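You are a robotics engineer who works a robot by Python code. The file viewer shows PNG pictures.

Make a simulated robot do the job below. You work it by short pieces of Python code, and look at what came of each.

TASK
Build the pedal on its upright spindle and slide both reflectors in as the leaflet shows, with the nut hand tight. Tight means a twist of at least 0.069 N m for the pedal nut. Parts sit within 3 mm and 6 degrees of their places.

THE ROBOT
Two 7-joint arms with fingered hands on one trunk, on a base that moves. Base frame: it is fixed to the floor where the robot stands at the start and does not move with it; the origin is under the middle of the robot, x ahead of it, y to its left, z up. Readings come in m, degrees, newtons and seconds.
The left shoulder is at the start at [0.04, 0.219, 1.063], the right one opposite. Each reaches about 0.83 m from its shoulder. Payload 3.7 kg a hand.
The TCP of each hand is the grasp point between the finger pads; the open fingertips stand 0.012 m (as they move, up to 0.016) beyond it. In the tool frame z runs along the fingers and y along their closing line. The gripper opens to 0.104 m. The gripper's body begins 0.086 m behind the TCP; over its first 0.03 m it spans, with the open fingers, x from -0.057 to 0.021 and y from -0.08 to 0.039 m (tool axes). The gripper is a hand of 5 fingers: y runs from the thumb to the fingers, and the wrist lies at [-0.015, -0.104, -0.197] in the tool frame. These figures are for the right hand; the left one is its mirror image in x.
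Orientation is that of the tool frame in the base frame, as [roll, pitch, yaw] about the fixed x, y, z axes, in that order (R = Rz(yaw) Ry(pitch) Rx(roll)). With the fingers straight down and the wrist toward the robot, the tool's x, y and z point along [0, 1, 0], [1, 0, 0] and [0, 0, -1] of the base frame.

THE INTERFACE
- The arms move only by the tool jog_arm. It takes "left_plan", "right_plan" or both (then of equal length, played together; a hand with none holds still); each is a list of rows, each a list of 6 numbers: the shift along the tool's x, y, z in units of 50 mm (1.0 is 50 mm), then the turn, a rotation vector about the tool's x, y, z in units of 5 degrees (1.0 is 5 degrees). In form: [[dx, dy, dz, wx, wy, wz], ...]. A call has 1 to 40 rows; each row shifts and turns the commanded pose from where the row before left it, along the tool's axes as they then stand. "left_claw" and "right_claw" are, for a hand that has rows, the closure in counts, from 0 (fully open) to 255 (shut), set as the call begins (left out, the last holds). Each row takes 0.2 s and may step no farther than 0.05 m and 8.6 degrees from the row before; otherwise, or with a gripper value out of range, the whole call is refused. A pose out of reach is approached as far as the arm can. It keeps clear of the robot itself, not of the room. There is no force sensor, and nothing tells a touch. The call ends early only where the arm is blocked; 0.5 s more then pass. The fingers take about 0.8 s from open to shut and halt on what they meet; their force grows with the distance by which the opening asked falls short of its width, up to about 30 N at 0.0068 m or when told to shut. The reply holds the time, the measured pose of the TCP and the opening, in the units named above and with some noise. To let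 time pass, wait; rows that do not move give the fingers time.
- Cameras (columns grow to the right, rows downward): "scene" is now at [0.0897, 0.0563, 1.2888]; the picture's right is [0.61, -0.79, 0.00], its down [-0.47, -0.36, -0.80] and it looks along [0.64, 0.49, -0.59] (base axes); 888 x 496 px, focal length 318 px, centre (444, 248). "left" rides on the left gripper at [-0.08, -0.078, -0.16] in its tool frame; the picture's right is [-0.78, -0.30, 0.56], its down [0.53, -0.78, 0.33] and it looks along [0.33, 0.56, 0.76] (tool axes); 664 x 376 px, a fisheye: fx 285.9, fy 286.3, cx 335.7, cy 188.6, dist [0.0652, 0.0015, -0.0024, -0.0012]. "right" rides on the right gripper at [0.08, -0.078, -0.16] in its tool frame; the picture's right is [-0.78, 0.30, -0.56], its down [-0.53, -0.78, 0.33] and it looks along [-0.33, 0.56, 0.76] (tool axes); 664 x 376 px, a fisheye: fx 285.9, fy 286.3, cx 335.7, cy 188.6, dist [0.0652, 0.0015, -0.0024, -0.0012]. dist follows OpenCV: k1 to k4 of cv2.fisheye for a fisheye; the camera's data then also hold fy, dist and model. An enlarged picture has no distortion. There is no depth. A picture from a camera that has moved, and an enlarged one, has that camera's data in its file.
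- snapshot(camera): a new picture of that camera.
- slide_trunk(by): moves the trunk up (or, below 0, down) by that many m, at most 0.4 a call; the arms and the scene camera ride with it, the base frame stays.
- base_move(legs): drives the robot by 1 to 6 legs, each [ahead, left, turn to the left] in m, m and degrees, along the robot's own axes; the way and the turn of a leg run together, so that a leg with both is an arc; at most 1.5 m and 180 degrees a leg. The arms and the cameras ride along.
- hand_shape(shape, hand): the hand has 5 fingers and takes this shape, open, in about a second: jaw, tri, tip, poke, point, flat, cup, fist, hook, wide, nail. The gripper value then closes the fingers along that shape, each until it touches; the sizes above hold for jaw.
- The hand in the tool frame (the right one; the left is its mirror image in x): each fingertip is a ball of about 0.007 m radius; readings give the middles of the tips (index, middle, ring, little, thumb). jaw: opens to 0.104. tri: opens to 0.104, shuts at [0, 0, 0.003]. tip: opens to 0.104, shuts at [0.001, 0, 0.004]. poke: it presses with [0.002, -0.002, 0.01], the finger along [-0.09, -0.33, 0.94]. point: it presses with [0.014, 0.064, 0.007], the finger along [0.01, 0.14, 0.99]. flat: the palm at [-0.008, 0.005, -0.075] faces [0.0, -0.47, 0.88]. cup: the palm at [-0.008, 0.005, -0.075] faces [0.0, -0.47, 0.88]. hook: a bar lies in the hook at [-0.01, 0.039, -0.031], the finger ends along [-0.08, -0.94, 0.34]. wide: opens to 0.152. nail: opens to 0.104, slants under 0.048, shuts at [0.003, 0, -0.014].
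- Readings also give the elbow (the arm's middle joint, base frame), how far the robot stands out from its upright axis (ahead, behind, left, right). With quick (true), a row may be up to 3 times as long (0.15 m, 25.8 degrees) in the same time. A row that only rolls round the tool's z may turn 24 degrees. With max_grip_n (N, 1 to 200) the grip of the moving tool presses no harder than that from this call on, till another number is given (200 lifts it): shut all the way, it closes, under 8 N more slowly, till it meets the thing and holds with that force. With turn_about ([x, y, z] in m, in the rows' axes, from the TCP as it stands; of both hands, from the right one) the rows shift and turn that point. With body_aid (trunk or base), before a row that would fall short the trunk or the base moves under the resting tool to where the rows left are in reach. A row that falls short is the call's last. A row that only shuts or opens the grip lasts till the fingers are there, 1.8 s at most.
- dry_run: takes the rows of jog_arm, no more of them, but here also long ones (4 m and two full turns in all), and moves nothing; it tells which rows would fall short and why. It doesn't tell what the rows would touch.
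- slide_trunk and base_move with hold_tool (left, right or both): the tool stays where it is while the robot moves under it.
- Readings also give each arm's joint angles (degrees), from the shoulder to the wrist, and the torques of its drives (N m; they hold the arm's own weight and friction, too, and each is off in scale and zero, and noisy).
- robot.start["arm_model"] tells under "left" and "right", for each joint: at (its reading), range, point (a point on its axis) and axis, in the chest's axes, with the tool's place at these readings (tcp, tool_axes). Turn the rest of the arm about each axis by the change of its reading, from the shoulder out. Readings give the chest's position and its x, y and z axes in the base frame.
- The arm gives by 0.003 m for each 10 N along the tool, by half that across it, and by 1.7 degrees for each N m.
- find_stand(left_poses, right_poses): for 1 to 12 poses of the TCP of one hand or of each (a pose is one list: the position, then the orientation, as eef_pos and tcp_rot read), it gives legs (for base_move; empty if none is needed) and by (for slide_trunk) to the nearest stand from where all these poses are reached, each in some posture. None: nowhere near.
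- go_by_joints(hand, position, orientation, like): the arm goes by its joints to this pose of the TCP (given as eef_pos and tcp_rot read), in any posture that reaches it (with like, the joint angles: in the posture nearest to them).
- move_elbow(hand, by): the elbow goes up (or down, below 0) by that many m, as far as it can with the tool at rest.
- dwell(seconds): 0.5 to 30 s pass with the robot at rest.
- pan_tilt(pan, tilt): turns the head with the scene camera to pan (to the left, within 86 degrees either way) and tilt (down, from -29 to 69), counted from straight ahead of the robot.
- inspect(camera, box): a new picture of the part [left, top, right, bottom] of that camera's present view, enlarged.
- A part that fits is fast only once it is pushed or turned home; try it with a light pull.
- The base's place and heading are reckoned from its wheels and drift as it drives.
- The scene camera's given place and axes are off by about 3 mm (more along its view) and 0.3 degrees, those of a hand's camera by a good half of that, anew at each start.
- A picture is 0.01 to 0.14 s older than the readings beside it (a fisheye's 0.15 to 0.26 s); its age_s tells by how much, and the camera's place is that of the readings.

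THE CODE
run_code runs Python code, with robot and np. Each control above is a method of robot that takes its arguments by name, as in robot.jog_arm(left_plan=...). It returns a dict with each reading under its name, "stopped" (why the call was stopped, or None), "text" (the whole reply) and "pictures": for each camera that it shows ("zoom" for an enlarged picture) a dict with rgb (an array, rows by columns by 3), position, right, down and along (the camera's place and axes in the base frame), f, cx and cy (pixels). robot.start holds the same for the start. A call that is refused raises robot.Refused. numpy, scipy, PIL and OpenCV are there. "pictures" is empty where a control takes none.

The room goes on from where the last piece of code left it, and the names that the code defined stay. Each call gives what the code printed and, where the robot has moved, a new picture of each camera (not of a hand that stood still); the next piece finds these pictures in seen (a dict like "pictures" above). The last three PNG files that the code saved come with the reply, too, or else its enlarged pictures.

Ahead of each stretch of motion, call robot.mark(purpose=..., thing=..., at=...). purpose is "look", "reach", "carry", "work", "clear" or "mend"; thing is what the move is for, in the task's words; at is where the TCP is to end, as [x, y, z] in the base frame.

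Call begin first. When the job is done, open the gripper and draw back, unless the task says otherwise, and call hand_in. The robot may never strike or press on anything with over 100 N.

Request:
begin()

```text
The code runs in /workdir/runs/start0.
clock: 0.0
left_eef_pos: [0.3212, 0.466, 1.1599]
left_tcp_rot: [-180.0, 0.0, 90.1]
left_gripper_width: 0.1037
left_shape: jaw
left_fingertips: [[-0.0064, 0.0576, 0.0032], [0.0106, 0.0587, 0.0039], [0.0282, 0.0606, -0.0001], [0.0431, 0.0568, -0.0181], [0.0003, -0.0592, 0.0015]]
left_joint angles: [34.1, 114.9, 4.3, 97.9, 114.7, -87.6, 8.9]
left_joint torques: [2.04, 9.85, 5.44, -2.15, -0.08, 0.68, -0.14]
left_elbow: [-0.0196, 0.5091, 1.186]
right_eef_pos: [0.4181, 0.0814, 1.1384]
right_tcp_rot: [180.0, 0.0, 90.0]
right_gripper_width: 0.1037
right_shape: jaw
right_fingertips: [[0.0062, 0.0581, 0.0022], [-0.0114, 0.059, 0.0042], [-0.0277, 0.0586, 0.0002], [-0.0432, 0.0572, -0.0192], [0.0003, -0.0585, 0.0012]]
right_joint angles: [123.8, 2.8, -75.8, 84.4, -94.7, 103.6, -99.2]
right_joint torques: [12.28, 1.27, 5.07, -3.15, -0.73, -0.18, 0.03]
right_elbow: [0.2977, -0.2166, 1.2446]
trunk travel left (down, up): [-0.3, 0.171]
robot x, y, heading: [0.0023, -0.0009, -0.1]
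stands out: [0.494, 0.399, 0.577, 0.277]
chest position: [0.0008, 0.0028, 1.0628]
chest axes: [[1.0, 0.0, -0.0004], [0.0, 1.0, -0.0024], [0.0004, 0.0024, 1.0]]
head pan, tilt: [37.6, 36.4]
at 0 s; pictures: scene, right, left
```

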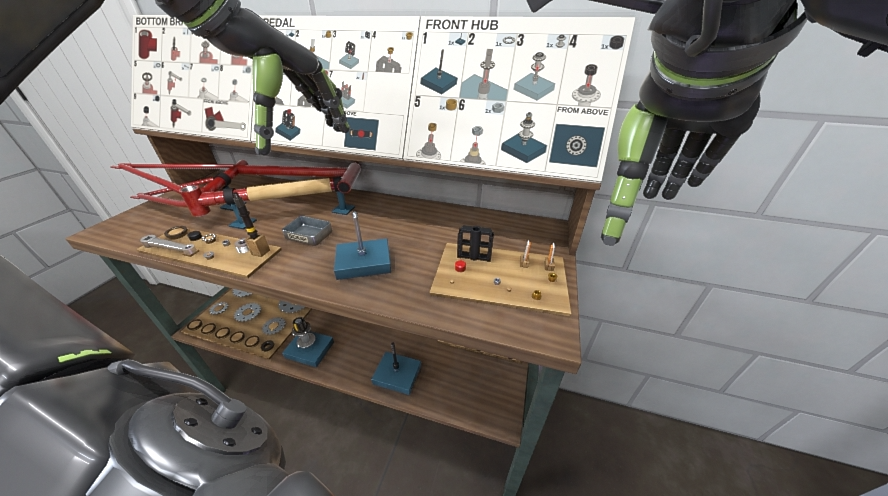

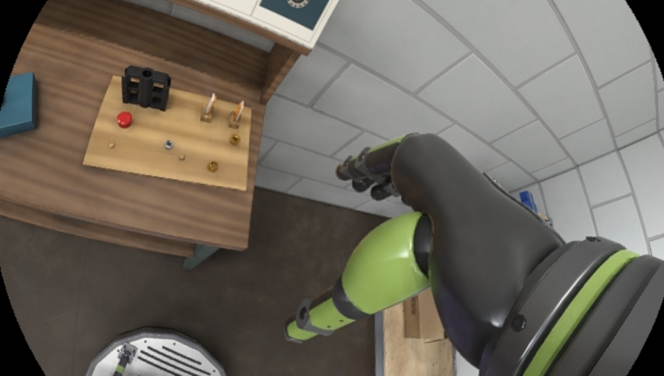

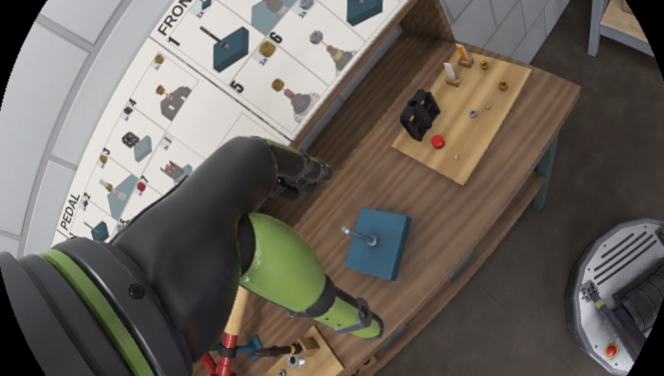

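```python
from PIL import Image
import json
print({k:(v if k not in ('pictures',) else None) for k,v in robot.start.items() if k!='text'})
def save(p,name):
    Image.fromarray(p['rgb']).save(name)
r=robot.inspect(camera='scene',box=[420,200,590,320]); z1=r['pictures']['zoom']; save(z1,'a.png')
print({k:v for k,v in z1.items() if k!='rgb'}, z1['rgb'].shape)
r=robot.inspect(camera='scene',box=[250,10,430,165]); z2=r['pictures']['zoom']; save(z2,'b.png')
r=robot.inspect(camera='left',box=[50,40,260,260]); z3=r['pictures']['zoom']; save(z3,'c.png')
```

```text
{'stopped': None, 'clock': 0.0, 'left_eef_pos': [0.3212, 0.466, 1.1599], 'left_tcp_rot': [-180.0, 0.0, 90.1], 'left_gripper_width': 0.1037, 'left_shape': 'jaw', 'left_fingertips': [[-0.0064, 0.0576, 0.0032], [0.0106, 0.0587, 0.0039], [0.0282, 0.0606, -0.0001], [0.0431, 0.0568, -0.0181], [0.0003, -0.0592, 0.0015]], 'left_joint angles': [34.1, 114.9, 4.3, 97.9, 114.7, -87.6, 8.9], 'left_joint torques': [2.04, 9.85, 5.44, -2.15, -0.08, 0.68, -0.14], 'left_elbow': [-0.0196, 0.5091, 1.186], 'right_eef_pos': [0.4181, 0.0814, 1.1384], 'right_tcp_rot': [180.0, 0.0, 90.0], 'right_gripper_width': 0.1037, 'right_shape': 'jaw', 'right_fingertips': [[0.0062, 0.0581, 0.0022], [-0.0114, 0.059, 0.0042], [-0.0277, 0.0586, 0.0002], [-0.0432, 0.0572, -0.0192], [0.0003, -0.0585, 0.0012]], 'right_joint angles': [123.8, 2.8, -75.8, 84.4, -94.7, 103.6, -99.2], 'right_joint torques': [12.28, 1.27, 5.07, -3.15, -0.73, -0.18, 0.03], 'right_elbow': [0.2977, -0.2166, 1.2446], 'trunk travel left (down, up)': [-0.3, 0.171], 'robot x, y, heading': [0.0023, -0.0009, -0.1], 'stands out': [0.494, 0.399, 0.577, 0.277], 'chest position': [0.0008, 0.0028, 1.0628], 'chest axes': [[1.0, 0.0, -0.0004], [0.0, 1.0, -0.0024], [0.0004, 0.0024, 1.0]], 'head pan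, tilt': [37.6, 36.4], 'pictures': None, 'arm_model': {'left': {'at': [34.11, 114.94, 4.25, 97.93, 114.71, -87.62, 8.93], 'range': [[-66.0, 170.0], [-23.0, 147.0], [-147.0, 147.0], [2.0, 144.0], [-164.0, 164.0], [-115.0, 115.0], [-172.0, 172.0]], 'point': [[0.0396, 0.1481, 0.001], [0.0396, 0.2166, 0.0011], [0.0171, 0.3028, 0.0345], [-0.0196, 0.5033, 0.1248], [0.054, 0.5064, 0.186], [0.2159, 0.4751, 0.2977], [0.249, 0.4753, 0.2538]], 'axis': [[0.0, -1.0, -0.0024], [0.8278, -0.0013, 0.561], [0.2365, -0.9059, -0.3512], [0.5687, 0.4222, -0.7059], [-0.8129, 0.1574, -0.5607], [-0.1236, -0.9875, -0.098], [-0.6023, -0.0038, 0.7982]], 'slides': [False, False, False, False, False, False, False], 'tcp': [0.3204, 0.461, 0.1004], 'tool_axes': [[-0.0002, 1.0, 0.0046], [1.0, 0.0002, 0.0007], [0.0007, 0.0046, -1.0]]}, 'right': {'at': [123.77, 2.76, -75.78, 84.41, -94.69, 103.58, -99.23], 'range': [[-66.0, 170.0], [-23.0, 147.0], [-147.0, 147.0], [2.0, 144.0], [-164.0, 164.0], [-115.0, 115.0], [-172.0, 172.0]], 'point': [[0.0396, -0.1532, 0.0002], [0.0396, -0.2217, 0.0001], [0.1186, -0.2264, 0.0529], [0.301, -0.218, 0.1809], [0.3161, -0.1311, 0.2182], [0.3128, 0.0597, 0.2751], [0.346, 0.0599, 0.2312]], 'axis': [[0.0, -1.0, -0.0024], [0.5562, 0.002, -0.8311], [0.8301, -0.0494, 0.5554], [-0.5489, -0.2473, 0.7984], [-0.0166, 0.9583, 0.2854], [-0.7881, 0.1632, -0.5936], [0.6021, 0.0032, -0.7984]], 'slides': [False, False, False, False, False, False, False], 'tcp': [0.4174, 0.0755, 0.0779], 'tool_axes': [[0.0003, 1.0, 0.0042], [1.0, -0.0003, 0.0003], [0.0003, 0.0042, -1.0]]}}}
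{'position': array([0.0897, 0.0563, 1.2888]), 'right': array([ 0.61  , -0.7924,  0.0017]), 'down': array([-0.4703, -0.3637, -0.8041]), 'along': array([ 0.6377,  0.4897, -0.5945]), 'f': 1314.9, 'cx': 191.9, 'cy': 198.4, 'age_s': 0.05} (496, 888, 3)
at 0 s; pictures: a.png, b.png, c.png
```

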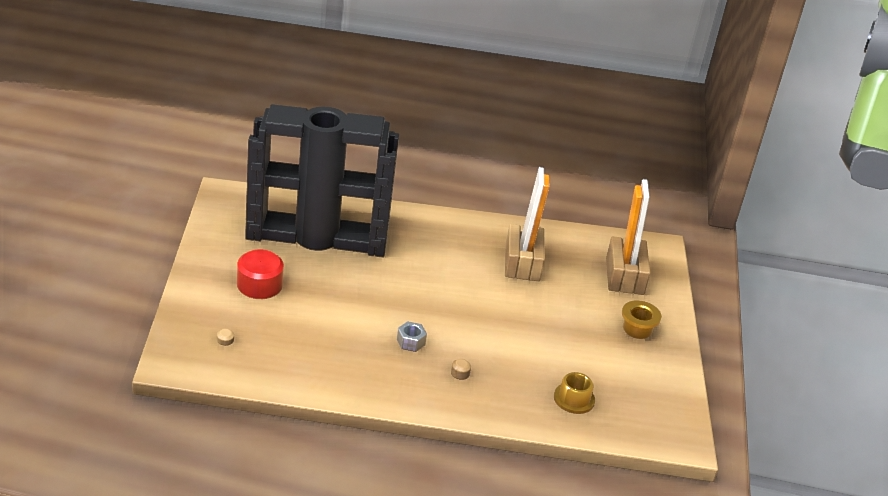

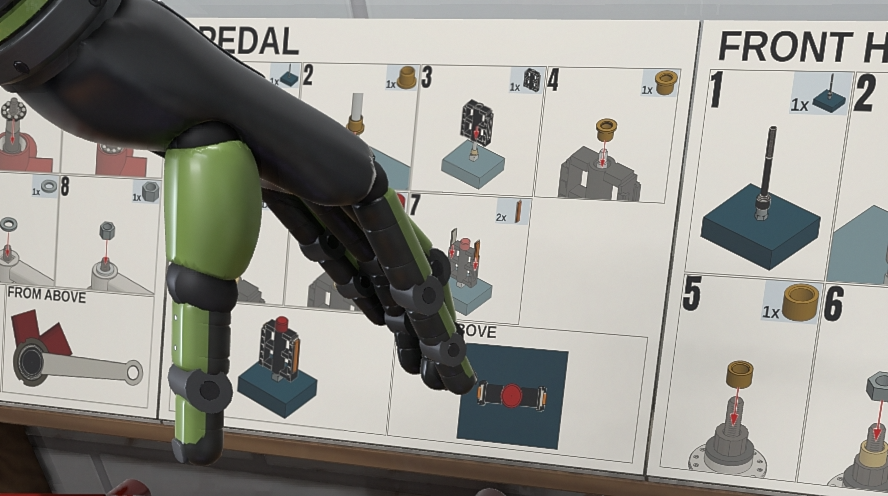

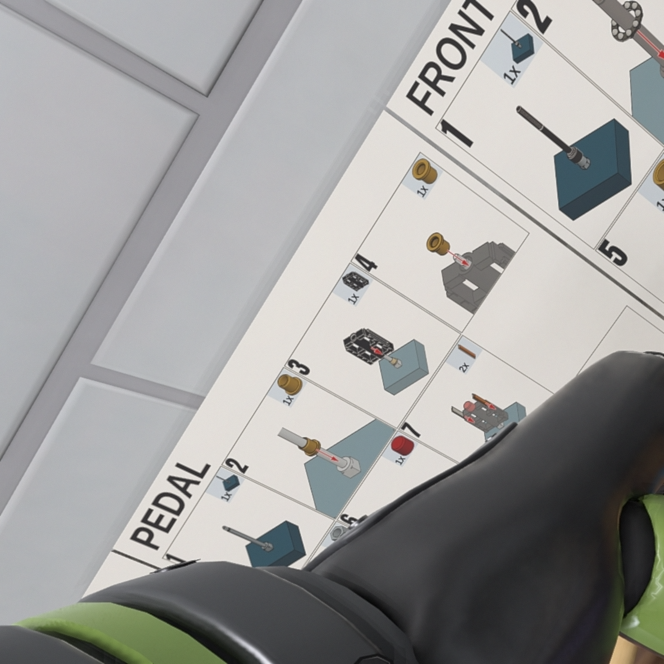

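```python
def zoom(cam,box,name=None):
    z=robot.inspect(camera=cam,box=box)['pictures']['zoom']
    if name: save(z,name)
    return z
zoom('scene',[300,15,410,80],'a.png')
zoom('scene',[320,70,400,150],'b.png')
zoom('left',[80,140,170,230],'c.png')
```

```text
at 0 s; pictures: a.png, b.png, c.png
```

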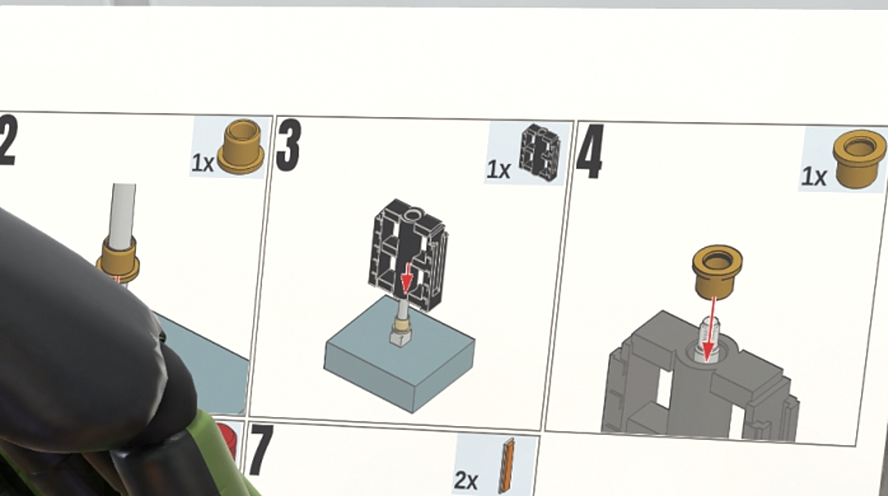

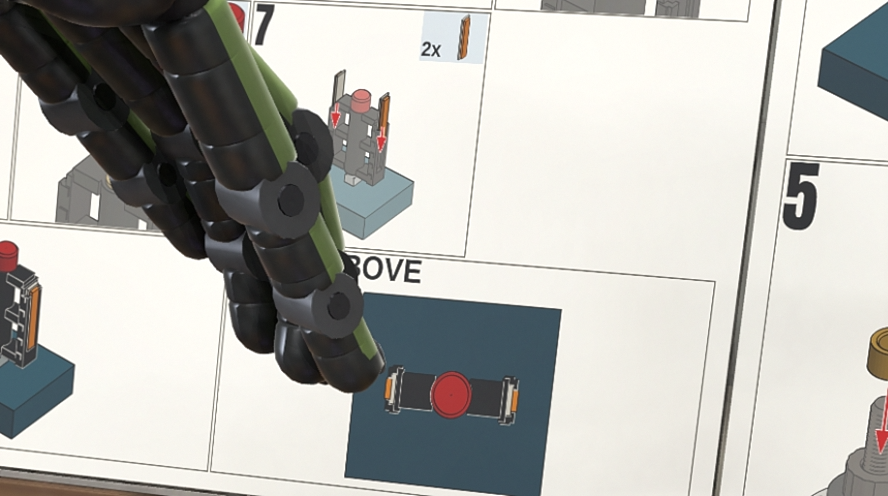

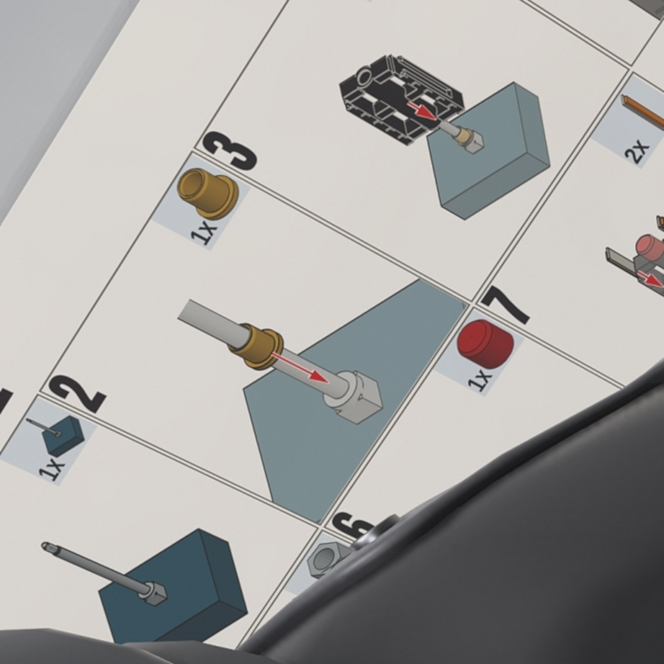

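```python
zs=zoom('scene',[320,200,410,285],'a.png')
zp=zoom('scene',[440,215,510,280],'b.png')
zr=zoom('scene',[505,230,575,305],'c.png')
for z in (zs,zp,zr): print({k:v for k,v in z.items() if k!='rgb'}, z['rgb'].shape)
```

```text
{'position': array([0.0897, 0.0563, 1.2888]), 'right': array([ 0.61  , -0.7924,  0.0017]), 'down': array([-0.4703, -0.3637, -0.8041]), 'along': array([ 0.6377,  0.4897, -0.5945]), 'f': 1856.3, 'cx': 905.0, 'cy': 280.1, 'age_s': 0.05} (496, 888, 3)
{'position': array([0.0897, 0.0563, 1.2888]), 'right': array([ 0.61  , -0.7924,  0.0017]), 'down': array([-0.4703, -0.3637, -0.8041]), 'along': array([ 0.6377,  0.4897, -0.5945]), 'f': 2427.4, 'cx': 207.4, 'cy': 251.8, 'age_s': 0.05} (496, 888, 3)
{'position': array([0.0897, 0.0563, 1.2888]), 'right': array([ 0.61  , -0.7924,  0.0017]), 'down': array([-0.4703, -0.3637, -0.8041]), 'along': array([ 0.6377,  0.4897, -0.5945]), 'f': 2103.8, 'cx': -190.9, 'cy': 119.0, 'age_s': 0.05} (496, 888, 3)
at 0 s; pictures: a.png, b.png, c.png
```

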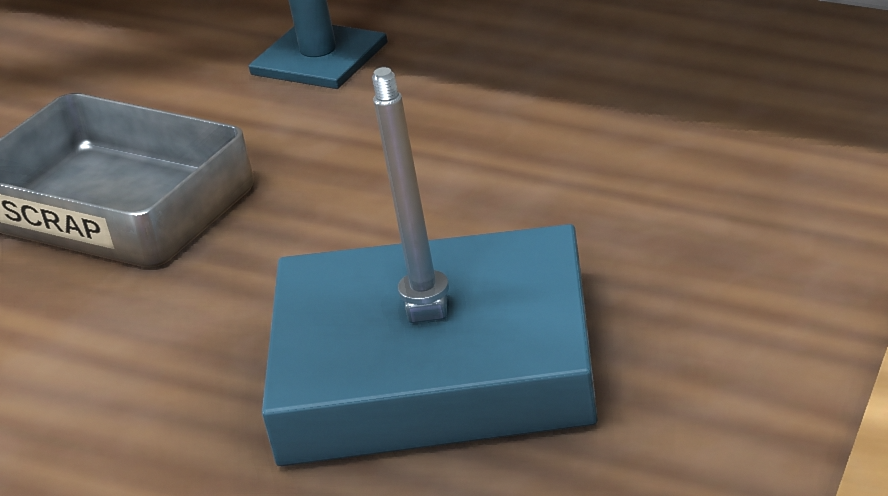

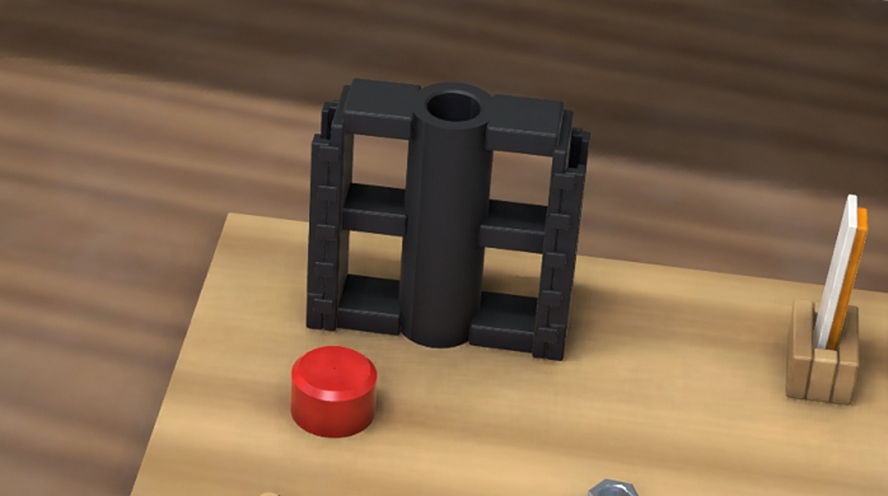

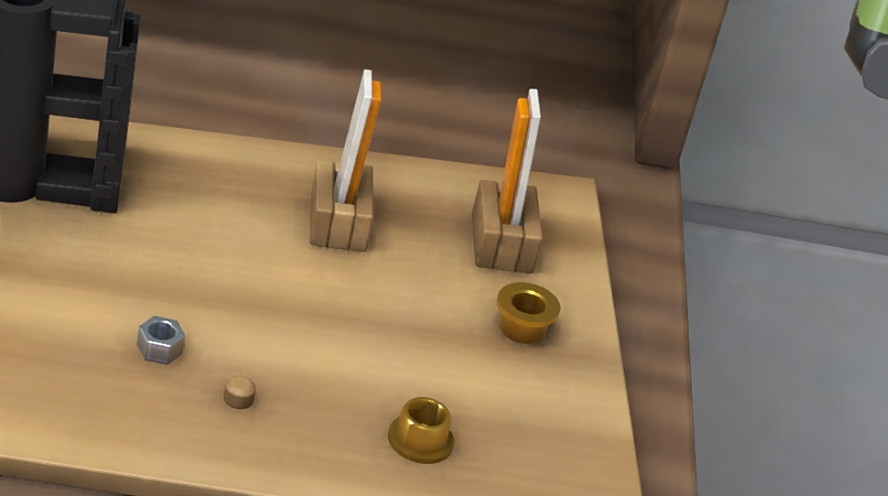

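```python
zR=zoom('right',[80,55,260,200],'a.png')
zL=zoom('left',[385,35,540,190],'b.png')
zLs=zoom('left',[330,195,420,290],'c.png')
for z in (zR,zL,zLs): print({k:v for k,v in z.items() if k!='rgb'}, z['rgb'].shape)
```

```text
{'position': array([0.3403, 0.1597, 1.2984]), 'right': array([ 0.297 , -0.7762,  0.5562]), 'down': array([-0.7778, -0.5346, -0.3306]), 'along': array([ 0.5539, -0.3344, -0.7625]), 'f': 678.0, 'cx': 846.8, 'cy': 535.5, 'age_s': 0.175} (664, 664, 3)
{'position': array([0.2452, 0.3849, 1.32  ]), 'right': array([-0.2957, -0.7761, -0.557 ]), 'down': array([-0.7776,  0.5343, -0.3316]), 'along': array([ 0.555 ,  0.3351, -0.7614]), 'f': 894.3, 'cx': -155.6, 'cy': 636.9, 'age_s': 0.162} (664, 664, 3)
{'position': array([0.2452, 0.3849, 1.32  ]), 'right': array([-0.2957, -0.7761, -0.557 ]), 'down': array([-0.7776,  0.5343, -0.3316]), 'along': array([ 0.555 ,  0.3351, -0.7614]), 'f': 1878.9, 'cx': 57.3, 'cy': -42.1, 'age_s': 0.162} (664, 664, 3)
at 0 s; pictures: a.png, b.png, c.png
```

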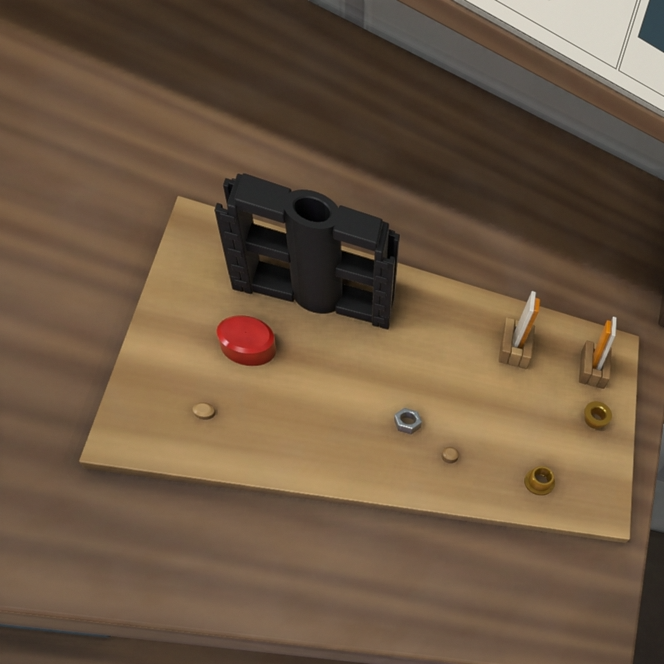

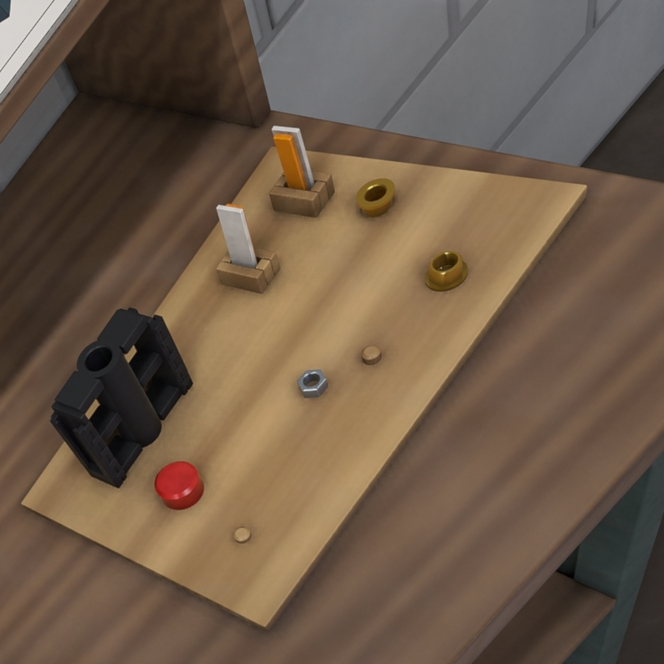

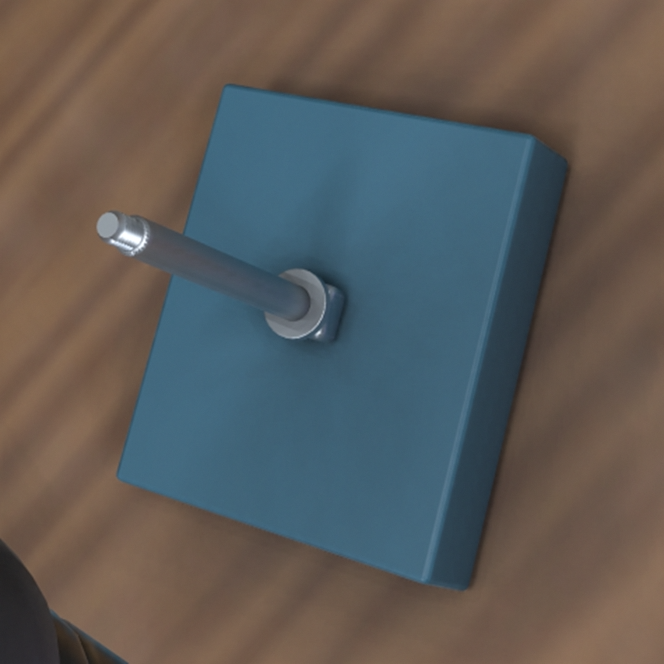

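```python
import cv2
from scipy.spatial.transform import Rotation as Rot
np.set_printoptions(precision=4,suppress=True,linewidth=160)
def ray(p,u,v):
    if p.get('model') or 'dist' in p:
        K=np.array([[p['f'],0,p['cx']],[0,p.get('fy',p['f']),p['cy']],[0,0,1.]])
        x,y=cv2.fisheye.undistortPoints(np.array([[[u,v]]],float),K,np.array(p['dist'],float)).ravel()
    else:
        x=(u-p['cx'])/p['f']; y=(v-p['cy'])/p['f']
    d=np.array(p['right'])*x+np.array(p['down'])*y+np.array(p['along'])
    return np.array(p['position'],float),d/np.linalg.norm(d)
def proj(p,X):
    X=np.atleast_2d(np.array(X,float))-p['position']
    c=np.stack([X@p['right'],X@p['down'],X@p['along']],1)
    if 'dist' in p:
        K=np.array([[p['f'],0,p['cx']],[0,p.get('fy',p['f']),p['cy']],[0,0,1.]])
        o=cv2.fisheye.distortPoints((c[:,:2]/c[:,2:3])[None],K,np.array(p['dist'],float))[0]
    else:
        o=c[:,:2]/c[:,2:3]*p['f']+[p['cx'],p['cy']]
    return o if len(o)>1 else o[0]
def tri(*obs):
    A=np.zeros((3,3));b=np.zeros(3);R=[]
    for p,u,v in obs:
        o,d=ray(p,u,v);M=np.eye(3)-np.outer(d,d);A+=M;b+=M@o;R.append((o,M))
    X=np.linalg.solve(A,b)
    return X,np.array([np.linalg.norm(M@(X-o)) for o,M in R])*1000
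def onz(p,u,v,z):
    o,d=ray(p,u,v);return o+d*(z-o[2])/d[2]
P={
'matFL':[(z1,134,383),(zR,81,461),(zL,267,626)],
'matFR':[(z1,716,470),(zR,629,538),(zL,586,185)],
'matBL':[(z1,203,178),(zR,178,197),(zL,22,503)],
'bodytop':[(z1,324,119),(zR,311,208),(zL,99,358)],
'captop':[(z1,260,265),(zR,245,333),(zL,178,480)],
'nuttop':[(z1,412,331),(zR,408,418),(zL,313,380)],
'bushA_top':[(z1,577,382),(zR,541,475),(zL,446,262)],
'bushB_top':[(z1,641,313),(zR,598,413),(zL,376,194)],
'peg1':[(z1,225,334),(zR,204,409),(zL,242,534)],
'peg2':[(z1,461,365),(zR,450,453),(zL,372,353)],
'refl1top':[(z1,541,171),(zR,531,297),(zL,230,207)],
'refl2top':[(z1,645,184),(zR,614,322),(zL,286,128)],
'sptop':[(zs,383,72),(zLs,108,225)],
'spcollar':[(zs,423,286),(zLs,295,303)],
'blkFL':[(zs,264,411),(zLs,425,582)],
'blkFR':[(zs,590,373),(zLs,533,137)],
'blkBR':[(zs,574,226),(zLs,226,85)],
'blkBL':[(zs,281,258),(zLs,118,477)],
'blkFRb':[(zs,596,423),(zLs,568,163)],
}
for k,o in P.items(): print(k,*tri(*o))
```

```text
matFL [0.4474 0.3671 0.8271] [1.9891 2.1195 2.7838]
matFR [0.5699 0.116  0.8263] [2.262  1.1697 3.3693]
matBL [0.6087 0.4459 0.827 ] [2.1281 1.667  3.1407]
bodytop [0.6011 0.3595 0.9082] [2.5062 1.4531 3.0463]
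captop [0.547  0.3607 0.842 ] [2.3434 1.8029 2.8209]
nuttop [0.5572 0.2722 0.8355] [1.8939 1.3236 2.882 ]
bushA_top [0.5699 0.1884 0.8397] [1.9707 1.5536 3.2615]
bushB_top [0.6383 0.1834 0.8385] [1.7217 0.9422 2.6402]
peg1 [0.5004 0.3496 0.8311] [1.7167 1.5716 2.7883]
peg2 [0.5524 0.2413 0.8329] [1.6151 1.2906 2.6927]
refl1top [0.6512 0.2554 0.8905] [1.7929 1.303  2.119 ]
refl2top [0.6757 0.2074 0.8892] [1.9041 0.7612 1.843 ]
sptop [0.4389 0.5602 0.951 ] [1.8161 1.8161]
spcollar [0.4386 0.5601 0.855 ] [1.8743 1.8743]
blkFL [0.3605 0.561  0.8425] [1.1299 1.1299]
blkFR [0.4513 0.4826 0.8417] [1.8744 1.8744]
blkBR [0.5165 0.5585 0.8415] [1.7198 1.7198]
blkBL [0.4256 0.6367 0.8416] [1.2343 1.2343]
blkFRb [0.4501 0.4821 0.8175] [1.4904 1.4904]
at 0 s; pictures: none, as the robot has not moved
```

```python
S0=robot.start['pictures']['scene'];R0=robot.start['pictures']['right'];L0=robot.start['pictures']['left']
print({k:v for k,v in R0.items() if k!='rgb'})
a=tri(*P['matFL'])[0];b=tri(*P['matFR'])[0]
uax=(a-b);uax[2]=0;uax/=np.linalg.norm(uax);nax=np.array([uax[1],-uax[0],0]);print(uax,nax,np.degrees(np.arctan2(nax[1],nax[0])))
def nu(X): return np.array([X@nax,X@uax,X[2]])
for k,o in P.items(): print(k,nu(tri(*o)[0]))
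for nm,(u,v) in {'FR':(580,364),'FL':(67,238),'mid':(300,293)}.items():
    X=onz(S0,u,v,0.818);print(nm,X,nu(X))
X,e=tri((S0,580,364),(R0,248,247),(L0,581,88));print('corner',X,e,nu(X))
X,e=tri((S0,601,182),(R0,313,48));print('board low right',X,e,nu(X))
X,e=tri((S0,404,159),(L0,295,140));print('board low mid',X,e,nu(X))
X,e=tri((S0,420,16),(L0,152,37));print('board top mid',X,e,nu(X))
X,e=tri((S0,570,252),(R0,262,104),(L0,452,42));print('side post foot',X,e,nu(X))
zoom('scene',[90,130,380,300],'a.png')
```

```text
{'position': array([0.3403, 0.1597, 1.2984]), 'right': array([ 0.297 , -0.7762,  0.5562]), 'down': array([-0.7778, -0.5346, -0.3306]), 'along': array([ 0.5539, -0.3344, -0.7625]), 'f': 285.9, 'cx': 335.7, 'cy': 188.6, 'fy': 286.3, 'dist': array([ 0.0652,  0.0015, -0.0024, -0.0012]), 'model': 'fisheye', 'age_s': 0.175}
[-0.4384  0.8988  0.    ] [0.8988 0.4384 0.    ] 26.00231024798307
matFL [0.5631 0.1338 0.8271]
matFR [ 0.5631 -0.1455  0.8263]
matBL [0.7425 0.1339 0.827 ]
bodytop [0.6979 0.0596 0.9082]
captop [0.6498 0.0844 0.842 ]
nuttop [0.6201 0.0004 0.8355]
bushA_top [ 0.5948 -0.0805  0.8397]
bushB_top [ 0.6541 -0.115   0.8385]
peg1 [0.603  0.0948 0.8311]
peg2 [ 0.6023 -0.0253  0.8329]
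refl1top [ 0.6973 -0.0559  0.8905]
refl2top [ 0.6982 -0.1098  0.8892]
sptop [0.6401 0.3111 0.951 ]
spcollar [0.6397 0.3111 0.855 ]
blkFL [0.5699 0.3462 0.8425]
blkFR [0.6172 0.2359 0.8417]
blkBR [0.709  0.2755 0.8415]
blkBL [0.6617 0.3857 0.8416]
blkFRb [0.6159 0.2359 0.8175]
FR [0.4756 0.066  0.818 ] [ 0.4564 -0.1492  0.818 ]
FL [0.0316 1.2433 0.818 ] [0.5735 1.1036 0.818 ]
mid [0.2856 0.5855 0.818 ] [0.5134 0.401  0.818 ]
corner [0.4813 0.0646 0.8141] [2.4694 1.0631 1.6214] [ 0.4609 -0.153   0.8141]
board low right [0.7562 0.1668 1.0153] [1.6495 1.6495] [ 0.7528 -0.1816  1.0153]
board low mid [0.5902 0.5538 1.0234] [1.8556 1.8556] [0.7733 0.2389 1.0234]
board top mid [0.7176 0.6037 1.283 ] [0.2879 0.2879] [0.9097 0.228  1.283 ]
side post foot [0.7608 0.1859 0.8255] [2.0424 4.3225 3.7757] [ 0.7653 -0.1665  0.8255]
at 0 s; pictures: a.png
```

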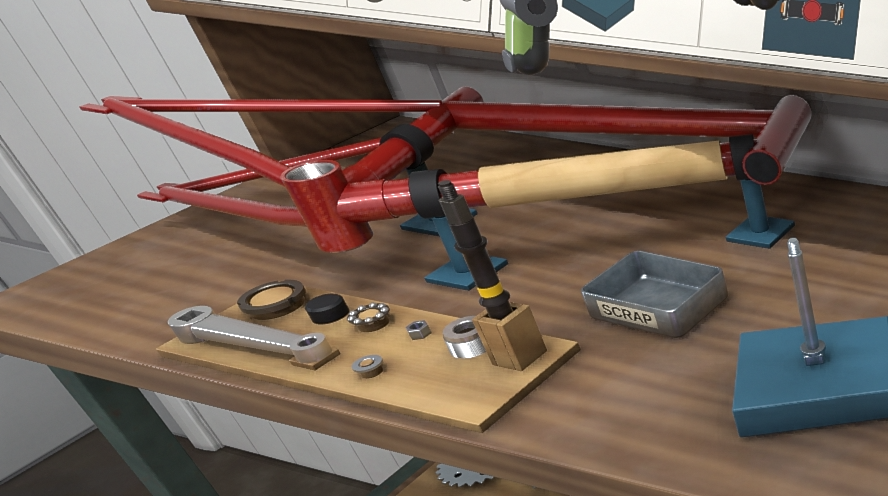

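```python
import time,datetime
from scipy.optimize import least_squares
AM=robot.start['arm_model']
def fk(side,q,pts=False):
    m=AM[side];R=np.eye(3);t=np.zeros(3);PP=[]
    for i in range(7):
        p=np.array(m['point'][i]);a=np.array(m['axis'][i]);a=a/np.linalg.norm(a)
        PP.append(R@p+t)
        Ri=Rot.from_rotvec(a*np.radians(q[i]-m['at'][i])).as_matrix()
        t=t+R@(p-Ri@p);R=R@Ri
    T=np.array(m['tool_axes']).T
    if pts: return R@np.array(m['tcp'])+t,R@T,np.array(PP)
    return R@np.array(m['tcp'])+t,R@T
def ik(side,p,R,q0,w=0.002,margin=4):
    rg=np.array(AM[side]['range']);lo=rg[:,0]+margin;hi=rg[:,1]-margin
    q0=np.clip(q0,lo+.01,hi-.01)
    def f(q):
        pp,RR=fk(side,q)
        return np.r_[(pp-p)*100,Rot.from_matrix(RR@R.T).as_rotvec()*20,w*(q-q0)]
    s=least_squares(f,q0,bounds=(lo,hi),max_nfev=40)
    return s.x,np.linalg.norm(s.fun[:3])*10,np.degrees(np.linalg.norm(s.fun[3:6])/20)
def Rdown(h,tilt=0,lean=0):
    # tool y heading h (deg), z down; tilt about tool y, lean about tool x
    return Rot.from_euler('xyz',[180,0,90+h],degrees=True).as_matrix()@Rot.from_euler('y',tilt,degrees=True).as_matrix()@Rot.from_euler('x',lean,degrees=True).as_matrix()
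print(Rdown(0))
qR=np.array(robot.start['right_joint angles'])
print(fk('right',qR))
def yawrange(p,q0):
    q,e1,e2=ik('right',p,Rdown(40),q0)
    q,e1,e2=ik('right',p,Rdown(40),q)
    if e1>1: return None
    out=[]
    for s in (1,-1):
        qq=q.copy();h=40
        while abs(h-40)<260:
            q2,e1,e2=ik('right',p,Rdown(h+s*15),qq)
            if e1>1 or e2>1: break
            qq=q2;h+=s*15
        out.append((h,qq.round(0)))
    return out
t0=time.time()
for zc in (1.063,1.23):
  for x,y in [(0.48,0.0),(0.48,-0.15),(0.42,0.0),(0.42,-0.15)]:
    print(zc,x,y,yawrange(np.array([x,y,0.95-zc]),np.array([60,40,-40,80,-60,70,-60.])))
print(time.time()-t0)
```

```text
[[ 0.  1.  0.]
 [ 1. -0. -0.]
 [ 0.  0. -1.]]
(array([0.4177, 0.0751, 0.0782]), array([[ 0.0019,  1.    ,  0.0009],
       [ 1.    , -0.0019,  0.0044],
       [ 0.0044,  0.0009, -1.    ]]))
1.063 0.48 0.0 [(55, array([  86.,   28.,  -70.,  100., -101.,   74., -163.])), (-110, array([ 120.,  -19., -134.,   49.,  -46.,  111.,  -22.]))]
1.063 0.48 -0.15 [(40, array([  79.,   49.,  -59.,  111., -101.,   79., -161.])), (-230, array([ 125.,   21., -143.,   69.,   -8.,   85.,   67.]))]
1.063 0.42 0.0 [(55, array([  86.,   30.,  -69.,  114., -103.,   76., -152.])), (-230, array([ 129.,    8., -137.,   81.,   -0.,   69.,   79.]))]
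1.063 0.42 -0.15 [(40, array([  75.,   54.,  -53.,  124., -101.,   82., -154.])), (-230, array([ 128.,   33., -134.,   88.,  -19.,   78.,   78.]))]
1.23 0.48 0.0 [(55, array([  75.,   30.,  -86.,  101., -115.,   54., -161.])), (-230, array([  95.,    9., -119.,   61.,  -31.,   69.,   82.]))]
1.23 0.48 -0.15 [(40, array([  62.,   52.,  -71.,  111., -118.,   57., -161.])), (-230, array([ 86.,  33., -99.,  69., -52.,  83.,  80.]))]
1.23 0.42 0.0 [(70, array([  90.,   32., -107.,  109., -103.,   38., -168.])), (-230, array([ 86.,  20., -99.,  81., -55.,  68., 100.]))]
1.23 0.42 -0.15 [(55, array([  97.,   57., -115.,  119., -104.,   35., -168.])), (-230, array([ 85.,  42., -98.,  88., -56.,  77.,  89.]))]
12.042320966720581
at 0 s; pictures: none, as the robot has not moved
```

```python
for zb in (0.2,0.25,0.3):
    print(zb,[np.linalg.norm(onz(R0,u,v,zb)[:2]).round(3) for u,v in [(150,327),(200,343),(225,372),(100,355)]],[np.linalg.norm(onz(L0,u,v,zb)[:2]).round(3) for u,v in [(565,290),(580,250),(630,219),(580,350)]])
nb=np.array([0.936,0.353,0]);ub=np.array([-0.353,0.936,0])
X,e=tri((S0,520,441),(R0,215,255));print(X,e)
for z in (0.25,0.3,0.35,0.4): print(z,onz(S0,519,440,z)@nb,onz(S0,175,335,z)@nb)
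print(onz(S0,512,494,0.0)@nb, onz(R0,187,266,0.0)@nb, onz(L0,540,208,0.0)@nb)
def Rz(a): return Rot.from_euler('z',a,degrees=True).as_matrix()
def inchest(X,st,zc): 
    return Rz(-st[2])@(np.array(X)-[st[0],st[1],zc])
pos=0.14*nb+0.31*ub; st=[pos[0],pos[1],23];print(st)
targets={'bushA':([0.570,0.188,0.836],23,0),'bushB':([0.638,0.183,0.836],23,0),'body':([0.601,0.3595,0.9],26,0),'bodyP':([0.4387,0.56,1.03],49,0),
'refl2a':([0.6757,0.2074,0.88],116,-20),'refl2b':([0.6757,0.2074,0.88],-64,20),'reflPa':([0.40,0.59,0.99],139,-20),'reflPb':([0.40,0.59,0.99],-41,20)}
print(Rdown(116,-20)[:,2],Rdown(-64,20)[:,2])
for zc in (1.063,1.16):
  for k,(X,h,t) in targets.items():
    p=inchest(X,st,zc);R=Rdown(h-st[2],t)
    for q0 in ([70,35,-70,90,-90,75,-100],[70,35,-70,90,90,-75,60]):
        q,e1,e2=ik('right',p,R,np.array(q0,float));print(zc,k,p,q.round(0),round(e1,1),round(e2,1))
```

```text
0.2 [np.float64(0.266), np.float64(0.26), np.float64(0.259), np.float64(0.251)] [np.float64(0.282), np.float64(0.282), np.float64(0.271), np.float64(0.27)]
0.25 [np.float64(0.271), np.float64(0.262), np.float64(0.254), np.float64(0.251)] [np.float64(0.289), np.float64(0.286), np.float64(0.263), np.float64(0.274)]
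0.3 [np.float64(0.276), np.float64(0.265), np.float64(0.251), np.float64(0.251)] [np.float64(0.297), np.float64(0.291), np.float64(0.256), np.float64(0.279)]
[0.4985 0.094  0.4457] [31.2051 31.2051]
0.25 0.5804169596707489 0.5723358549934661
0.3 0.5574778058552526 0.5497856646298991
0.35 0.5345386520397566 0.5272354742663322
0.4 0.5115994982242603 0.5046852839027652
0.5196240650181869 0.5122449365359069 0.51034828796375
[np.float64(0.021610000000000018), np.float64(0.33958000000000005), 23]
[ 0.3074  0.1499 -0.9397] [ 0.3074  0.1499 -0.9397]
1.063 bushA [ 0.4456 -0.3538 -0.227 ] [  68.   82.  -72.  121. -120.   60. -135.] 0.0 0.0
1.063 bushA [ 0.4456 -0.3538 -0.227 ] [ 67.  82. -71. 121.  60. -60.  45.] 0.0 0.0
1.063 bushB [ 0.5062 -0.385  -0.227 ] [  70.   75.  -72.  105. -115.   58. -146.] 0.0 0.0
1.063 bushB [ 0.5062 -0.385  -0.227 ] [ 69.  75. -70. 105.  65. -59.  34.] 0.0 0.0
1.063 body [ 0.5411 -0.208  -0.163 ] [  84.   50.  -76.  106. -120.   77. -127.] 0.0 0.0
1.063 body [ 0.5411 -0.208  -0.163 ] [ 82.  50. -73. 106.  59. -79.  52.] 0.0 0.0
1.063 bodyP [ 0.4701  0.0399 -0.033 ] [ 103.   17.  -74.   98. -106.   87. -125.] 0.0 0.0
1.063 bodyP [ 0.4701  0.0399 -0.033 ] [101.  16. -73.  98.  73. -88.  55.] 0.0 0.0
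1.063 refl2a [ 0.5504 -0.3772 -0.183 ] [  88.   35. -143.    6. -160. -104. -130.] 35.8 19.4
1.063 refl2a [ 0.5504 -0.3772 -0.183 ] [ 66.  56. -46.  66. 105. -87. -93.] 0.0 0.0
1.063 refl2b [ 0.5504 -0.3772 -0.183 ] [  79.   54.  -76.   99. -137.  106.  -50.] 0.0 0.0
1.063 refl2b [ 0.5504 -0.3772 -0.183 ] [  76.   53.  -72.   99.   41. -107.  128.] 0.0 0.0
1.063 reflPa [ 0.4462  0.0827 -0.073 ] [ 142.    1. -142.   90. -160.  -41. -109.] 0.0 0.0
1.063 reflPa [ 0.4462  0.0827 -0.073 ] [ 84.  13. -60.  90.  95. -79. -47.] 0.0 0.0
1.063 reflPb [ 0.4462  0.0827 -0.073 ] [115.  -9. -95.  86. -96. 111. -21.] 0.0 0.0
1.063 reflPb [ 0.4462  0.0827 -0.073 ] [ 115.   -9.  -95.   86.   84. -111.  159.] 0.0 0.0
1.16 bushA [ 0.4456 -0.3538 -0.324 ] [  58.   79.  -80.  116. -136.   48. -126.] 0.0 0.0
1.16 bushA [ 0.4456 -0.3538 -0.324 ] [ 56.  79. -77. 116.  44. -48.  54.] 0.0 0.0
1.16 bushB [ 0.5062 -0.385  -0.324 ] [  62.   72.  -79.  100. -125.   45. -139.] 0.0 0.0
1.16 bushB [ 0.5062 -0.385  -0.324 ] [ 59.  72. -76. 100.  55. -46.  40.] 0.0 0.0
1.16 body [ 0.5411 -0.208  -0.26  ] [  74.   50.  -81.  105. -131.   68. -123.] 0.0 0.0
1.16 body [ 0.5411 -0.208  -0.26  ] [ 71.  50. -77. 105.  48. -69.  56.] 0.0 0.0
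1.16 bodyP [ 0.4701  0.0399 -0.13  ] [  93.   19.  -80.  105. -117.   81. -120.] 0.0 0.0
1.16 bodyP [ 0.4701  0.0399 -0.13  ] [ 90.  19. -78. 105.  62. -83.  59.] 0.0 0.0
1.16 refl2a [ 0.5504 -0.3772 -0.28  ] [  78.   34. -143.    6. -160.  -95. -137.] 32.7 14.7
1.16 refl2a [ 0.5504 -0.3772 -0.28  ] [  56.   54.  -47.   64.  105.  -78. -102.] 0.0 0.0
1.16 refl2b [ 0.5504 -0.3772 -0.28  ] [  68.   52.  -78.   96. -144.   97.  -45.] 0.0 0.0
1.16 refl2b [ 0.5504 -0.3772 -0.28  ] [ 65.  52. -74.  96.  34. -98. 134.] 0.0 0.0
1.16 reflPa [ 0.4462  0.0827 -0.17  ] [ 130.    1. -142.   94. -160.  -29. -117.] 0.0 0.0
1.16 reflPa [ 0.4462  0.0827 -0.17  ] [ 75.  17. -67.  94.  90. -70. -51.] 0.0 0.0
1.16 reflPb [ 0.4462  0.0827 -0.17  ] [ 100.  -10.  -98.   89. -108.  111.  -15.] 0.0 0.0
1.16 reflPb [ 0.4462  0.0827 -0.17  ] [ 100.  -10.  -98.   89.   72. -111.  165.] 0.0 0.0
at 0 s; pictures: none, as the robot has not moved
```

```python
th=np.radians(23);V=np.array([[np.sin(th)/th,-(1-np.cos(th))/th],[(1-np.cos(th))/th,np.sin(th)/th]])
al=np.linalg.solve(V,np.array(st[:2]));print(al)
endR=Rz(23)@np.array([0.418,0.081,1.138])+[st[0],st[1],0]
robot.mark(purpose='reach',thing='pedal parts on the bench',at=endR.round(3).tolist())
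r=robot.base_move(legs=[[float(al[0]),float(al[1]),23.0]]);print(r['text'])
robot.mark(purpose='look',thing='pedal parts and spindle',at=r['right_eef_pos'])
r=robot.pan_tilt(pan=-14,tilt=38);print(r['text'])
```

```text
[0.0895 0.3307]
clock: 3.1
left_eef_pos: [0.1311, 0.8829, 1.1598]
left_tcp_rot: [-180.0, 0.1, 113.5]
left_gripper_width: 0.1037
left_shape: jaw
left_fingertips: [[-0.0064, 0.0576, 0.0032], [0.0106, 0.0587, 0.0039], [0.0282, 0.0606, -0.0001], [0.0431, 0.0568, -0.0181], [0.0003, -0.0592, 0.0015]]
left_joint angles: [34.1, 114.9, 4.3, 98.0, 114.8, -87.6, 9.0]
left_joint torques: [1.76, 10.23, 5.95, -1.93, -0.06, 0.73, -0.12]
left_elbow: [-0.1974, 0.7846, 1.1866]
right_eef_pos: [0.3744, 0.5688, 1.1389]
right_tcp_rot: [180.0, 0.1, 113.5]
right_gripper_width: 0.1037
right_shape: jaw
right_fingertips: [[0.0062, 0.0581, 0.0022], [-0.0114, 0.059, 0.0042], [-0.0277, 0.0586, 0.0002], [-0.0432, 0.0572, -0.0192], [0.0003, -0.0585, 0.0012]]
right_joint angles: [123.8, 2.7, -75.8, 84.4, -94.7, 103.6, -99.3]
right_joint torques: [12.12, 1.73, 5.24, -3.02, -0.65, -0.17, 0.07]
right_elbow: [0.3832, 0.2488, 1.2435]
trunk travel left (down, up): [-0.3, 0.171]
robot x, y, heading: [0.0179, 0.3277, 23.5]
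stands out: [0.494, 0.399, 0.577, 0.276]
chest position: [0.0216, 0.3291, 1.0621]
chest axes: [[0.9175, 0.3978, -0.0003], [-0.3978, 0.9175, -0.0024], [-0.0007, 0.0023, 1.0]]
head pan, tilt: [37.6, 36.4]
clock: 4.7
left_eef_pos: [0.1311, 0.8831, 1.1597]
left_tcp_rot: [-180.0, 0.1, 113.5]
left_gripper_width: 0.1037
left_shape: jaw
left_fingertips: [[-0.0064, 0.0576, 0.0032], [0.0106, 0.0587, 0.0039], [0.0282, 0.0606, -0.0001], [0.0431, 0.0568, -0.0181], [0.0003, -0.0592, 0.0015]]
left_joint angles: [34.1, 114.9, 4.2, 97.9, 114.7, -87.6, 9.0]
left_joint torques: [2.44, 9.75, 5.91, -2.31, -0.09, 0.7, -0.14]
left_elbow: [-0.1974, 0.7846, 1.1866]
right_eef_pos: [0.3744, 0.569, 1.1388]
right_tcp_rot: [180.0, 0.1, 113.5]
right_gripper_width: 0.1037
right_shape: jaw
right_fingertips: [[0.0062, 0.0581, 0.0022], [-0.0114, 0.059, 0.0042], [-0.0277, 0.0586, 0.0002], [-0.0432, 0.0572, -0.0192], [0.0003, -0.0585, 0.0012]]
right_joint angles: [123.8, 2.7, -75.8, 84.3, -94.7, 103.6, -99.3]
right_joint torques: [12.52, 1.14, 4.79, -3.32, -0.74, -0.15, 0.04]
right_elbow: [0.3846, 0.2501, 1.2449]
trunk travel left (down, up): [-0.3, 0.171]
robot x, y, heading: [0.0179, 0.3276, 23.5]
stands out: [0.494, 0.399, 0.577, 0.276]
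chest position: [0.0217, 0.3291, 1.0621]
chest axes: [[0.9175, 0.3978, -0.0004], [-0.3978, 0.9175, -0.0024], [-0.0006, 0.0023, 1.0]]
head pan, tilt: [-13.9, 38.0]
at 5 s; pictures: scene, right, left
```

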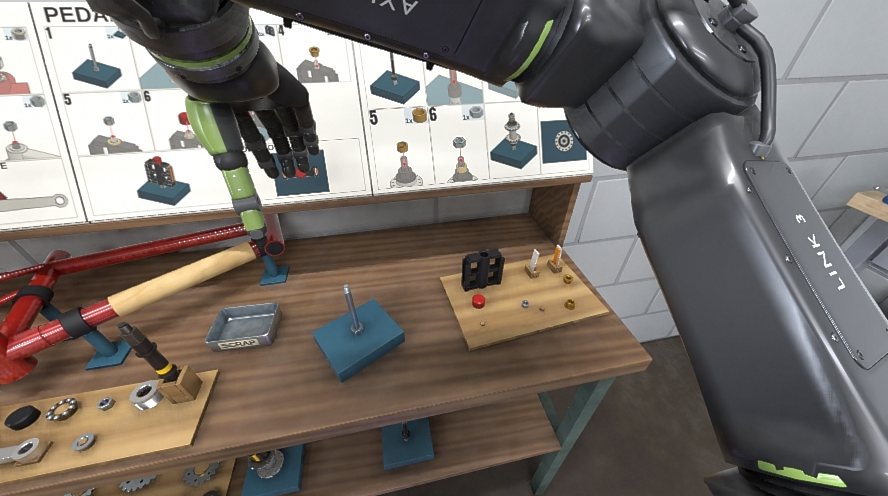

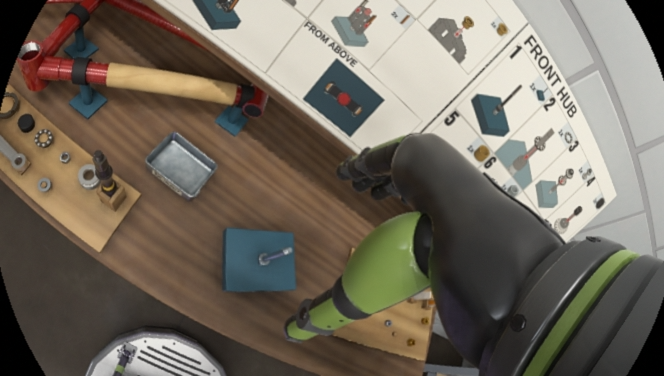

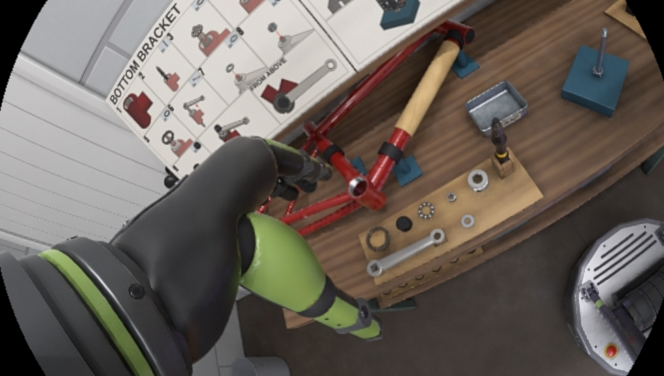

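```python
zoom('scene',[50,82,215,160],'a.png')
zoom('scene',[125,145,205,210],'b.png')
zoom('right',[300,0,420,140],'c.png')
```

```text
at 5 s; pictures: a.png, b.png, c.png
```

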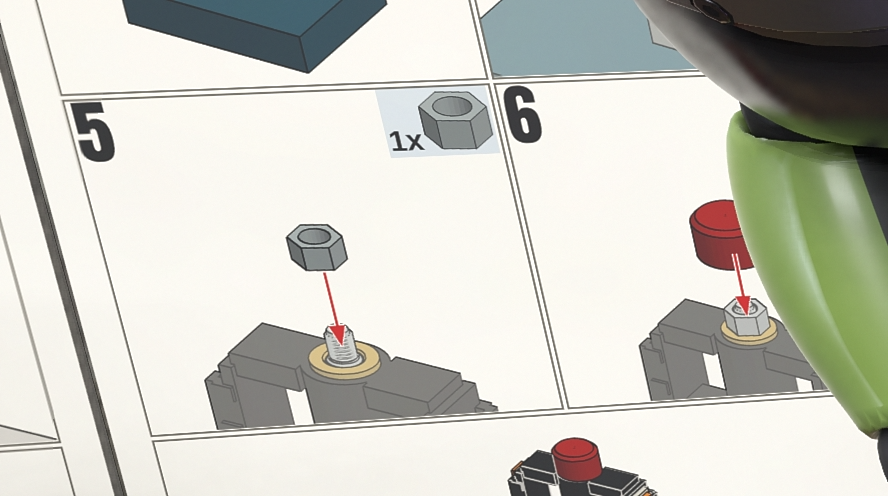

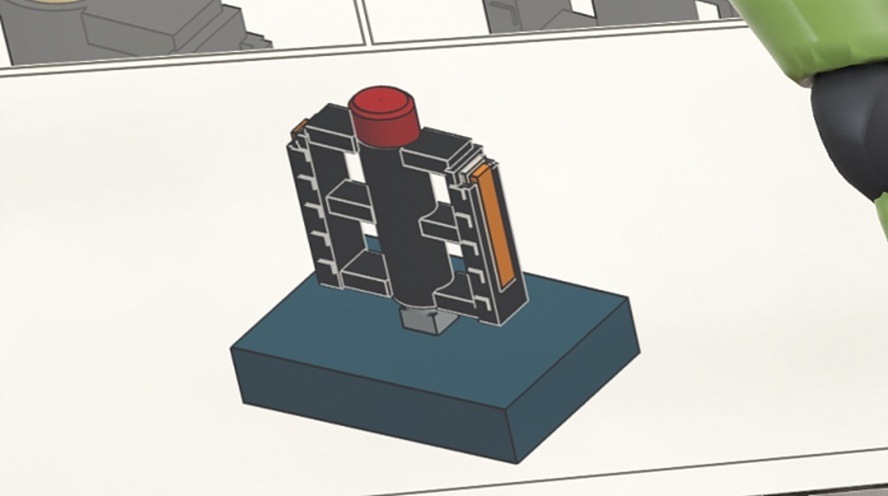

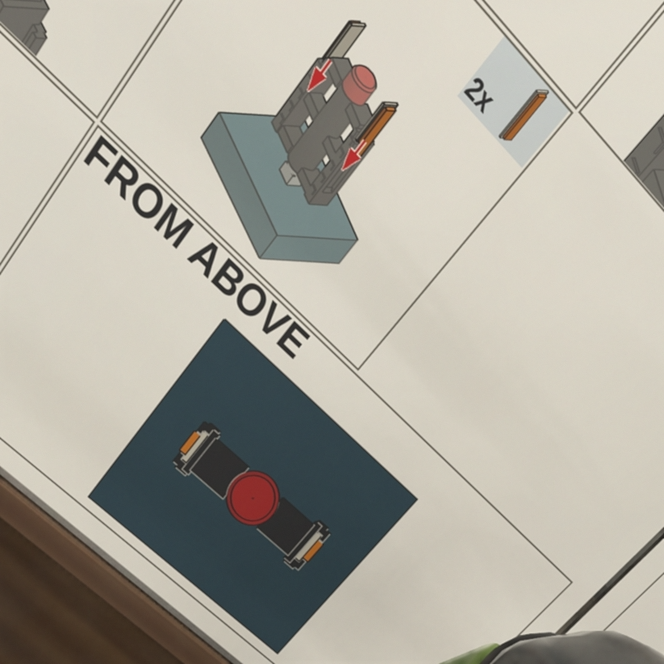

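```python
A1=zoom('scene',[305,278,410,385],'a.png')
A2=zoom('right',[220,220,300,300],'b.png')
A3=zoom('left',[555,20,635,120],'c.png')
for z in (A1,A2,A3): print({k:v for k,v in z.items() if k!='rgb'})
```

```text
{'position': array([0.1247, 0.3518, 1.2865]), 'right': array([ 0.165 , -0.9863,  0.0024]), 'down': array([-0.6068, -0.1034, -0.7881]), 'along': array([ 0.7775,  0.1286, -0.6156]), 'f': 1474.6, 'cx': 845.0, 'cy': -139.1, 'age_s': 0.051}
{'position': array([0.2694, 0.6109, 1.2986]), 'right': array([ 0.5813, -0.5929,  0.5572]), 'down': array([-0.4996, -0.8006, -0.3307]), 'along': array([ 0.6422, -0.0861, -0.7616]), 'f': 2099.2, 'cx': 928.3, 'cy': -230.4, 'age_s': 0.176}
{'position': array([0.0919, 0.7777, 1.3204]), 'right': array([ 0.0356, -0.8306, -0.5556]), 'down': array([-0.9257,  0.1821, -0.3315]), 'along': array([ 0.3765,  0.5261, -0.7625]), 'f': 779.8, 'cx': -726.9, 'cy': 836.5, 'age_s': 0.163}
at 5 s; pictures: a.png, b.png, c.png
```

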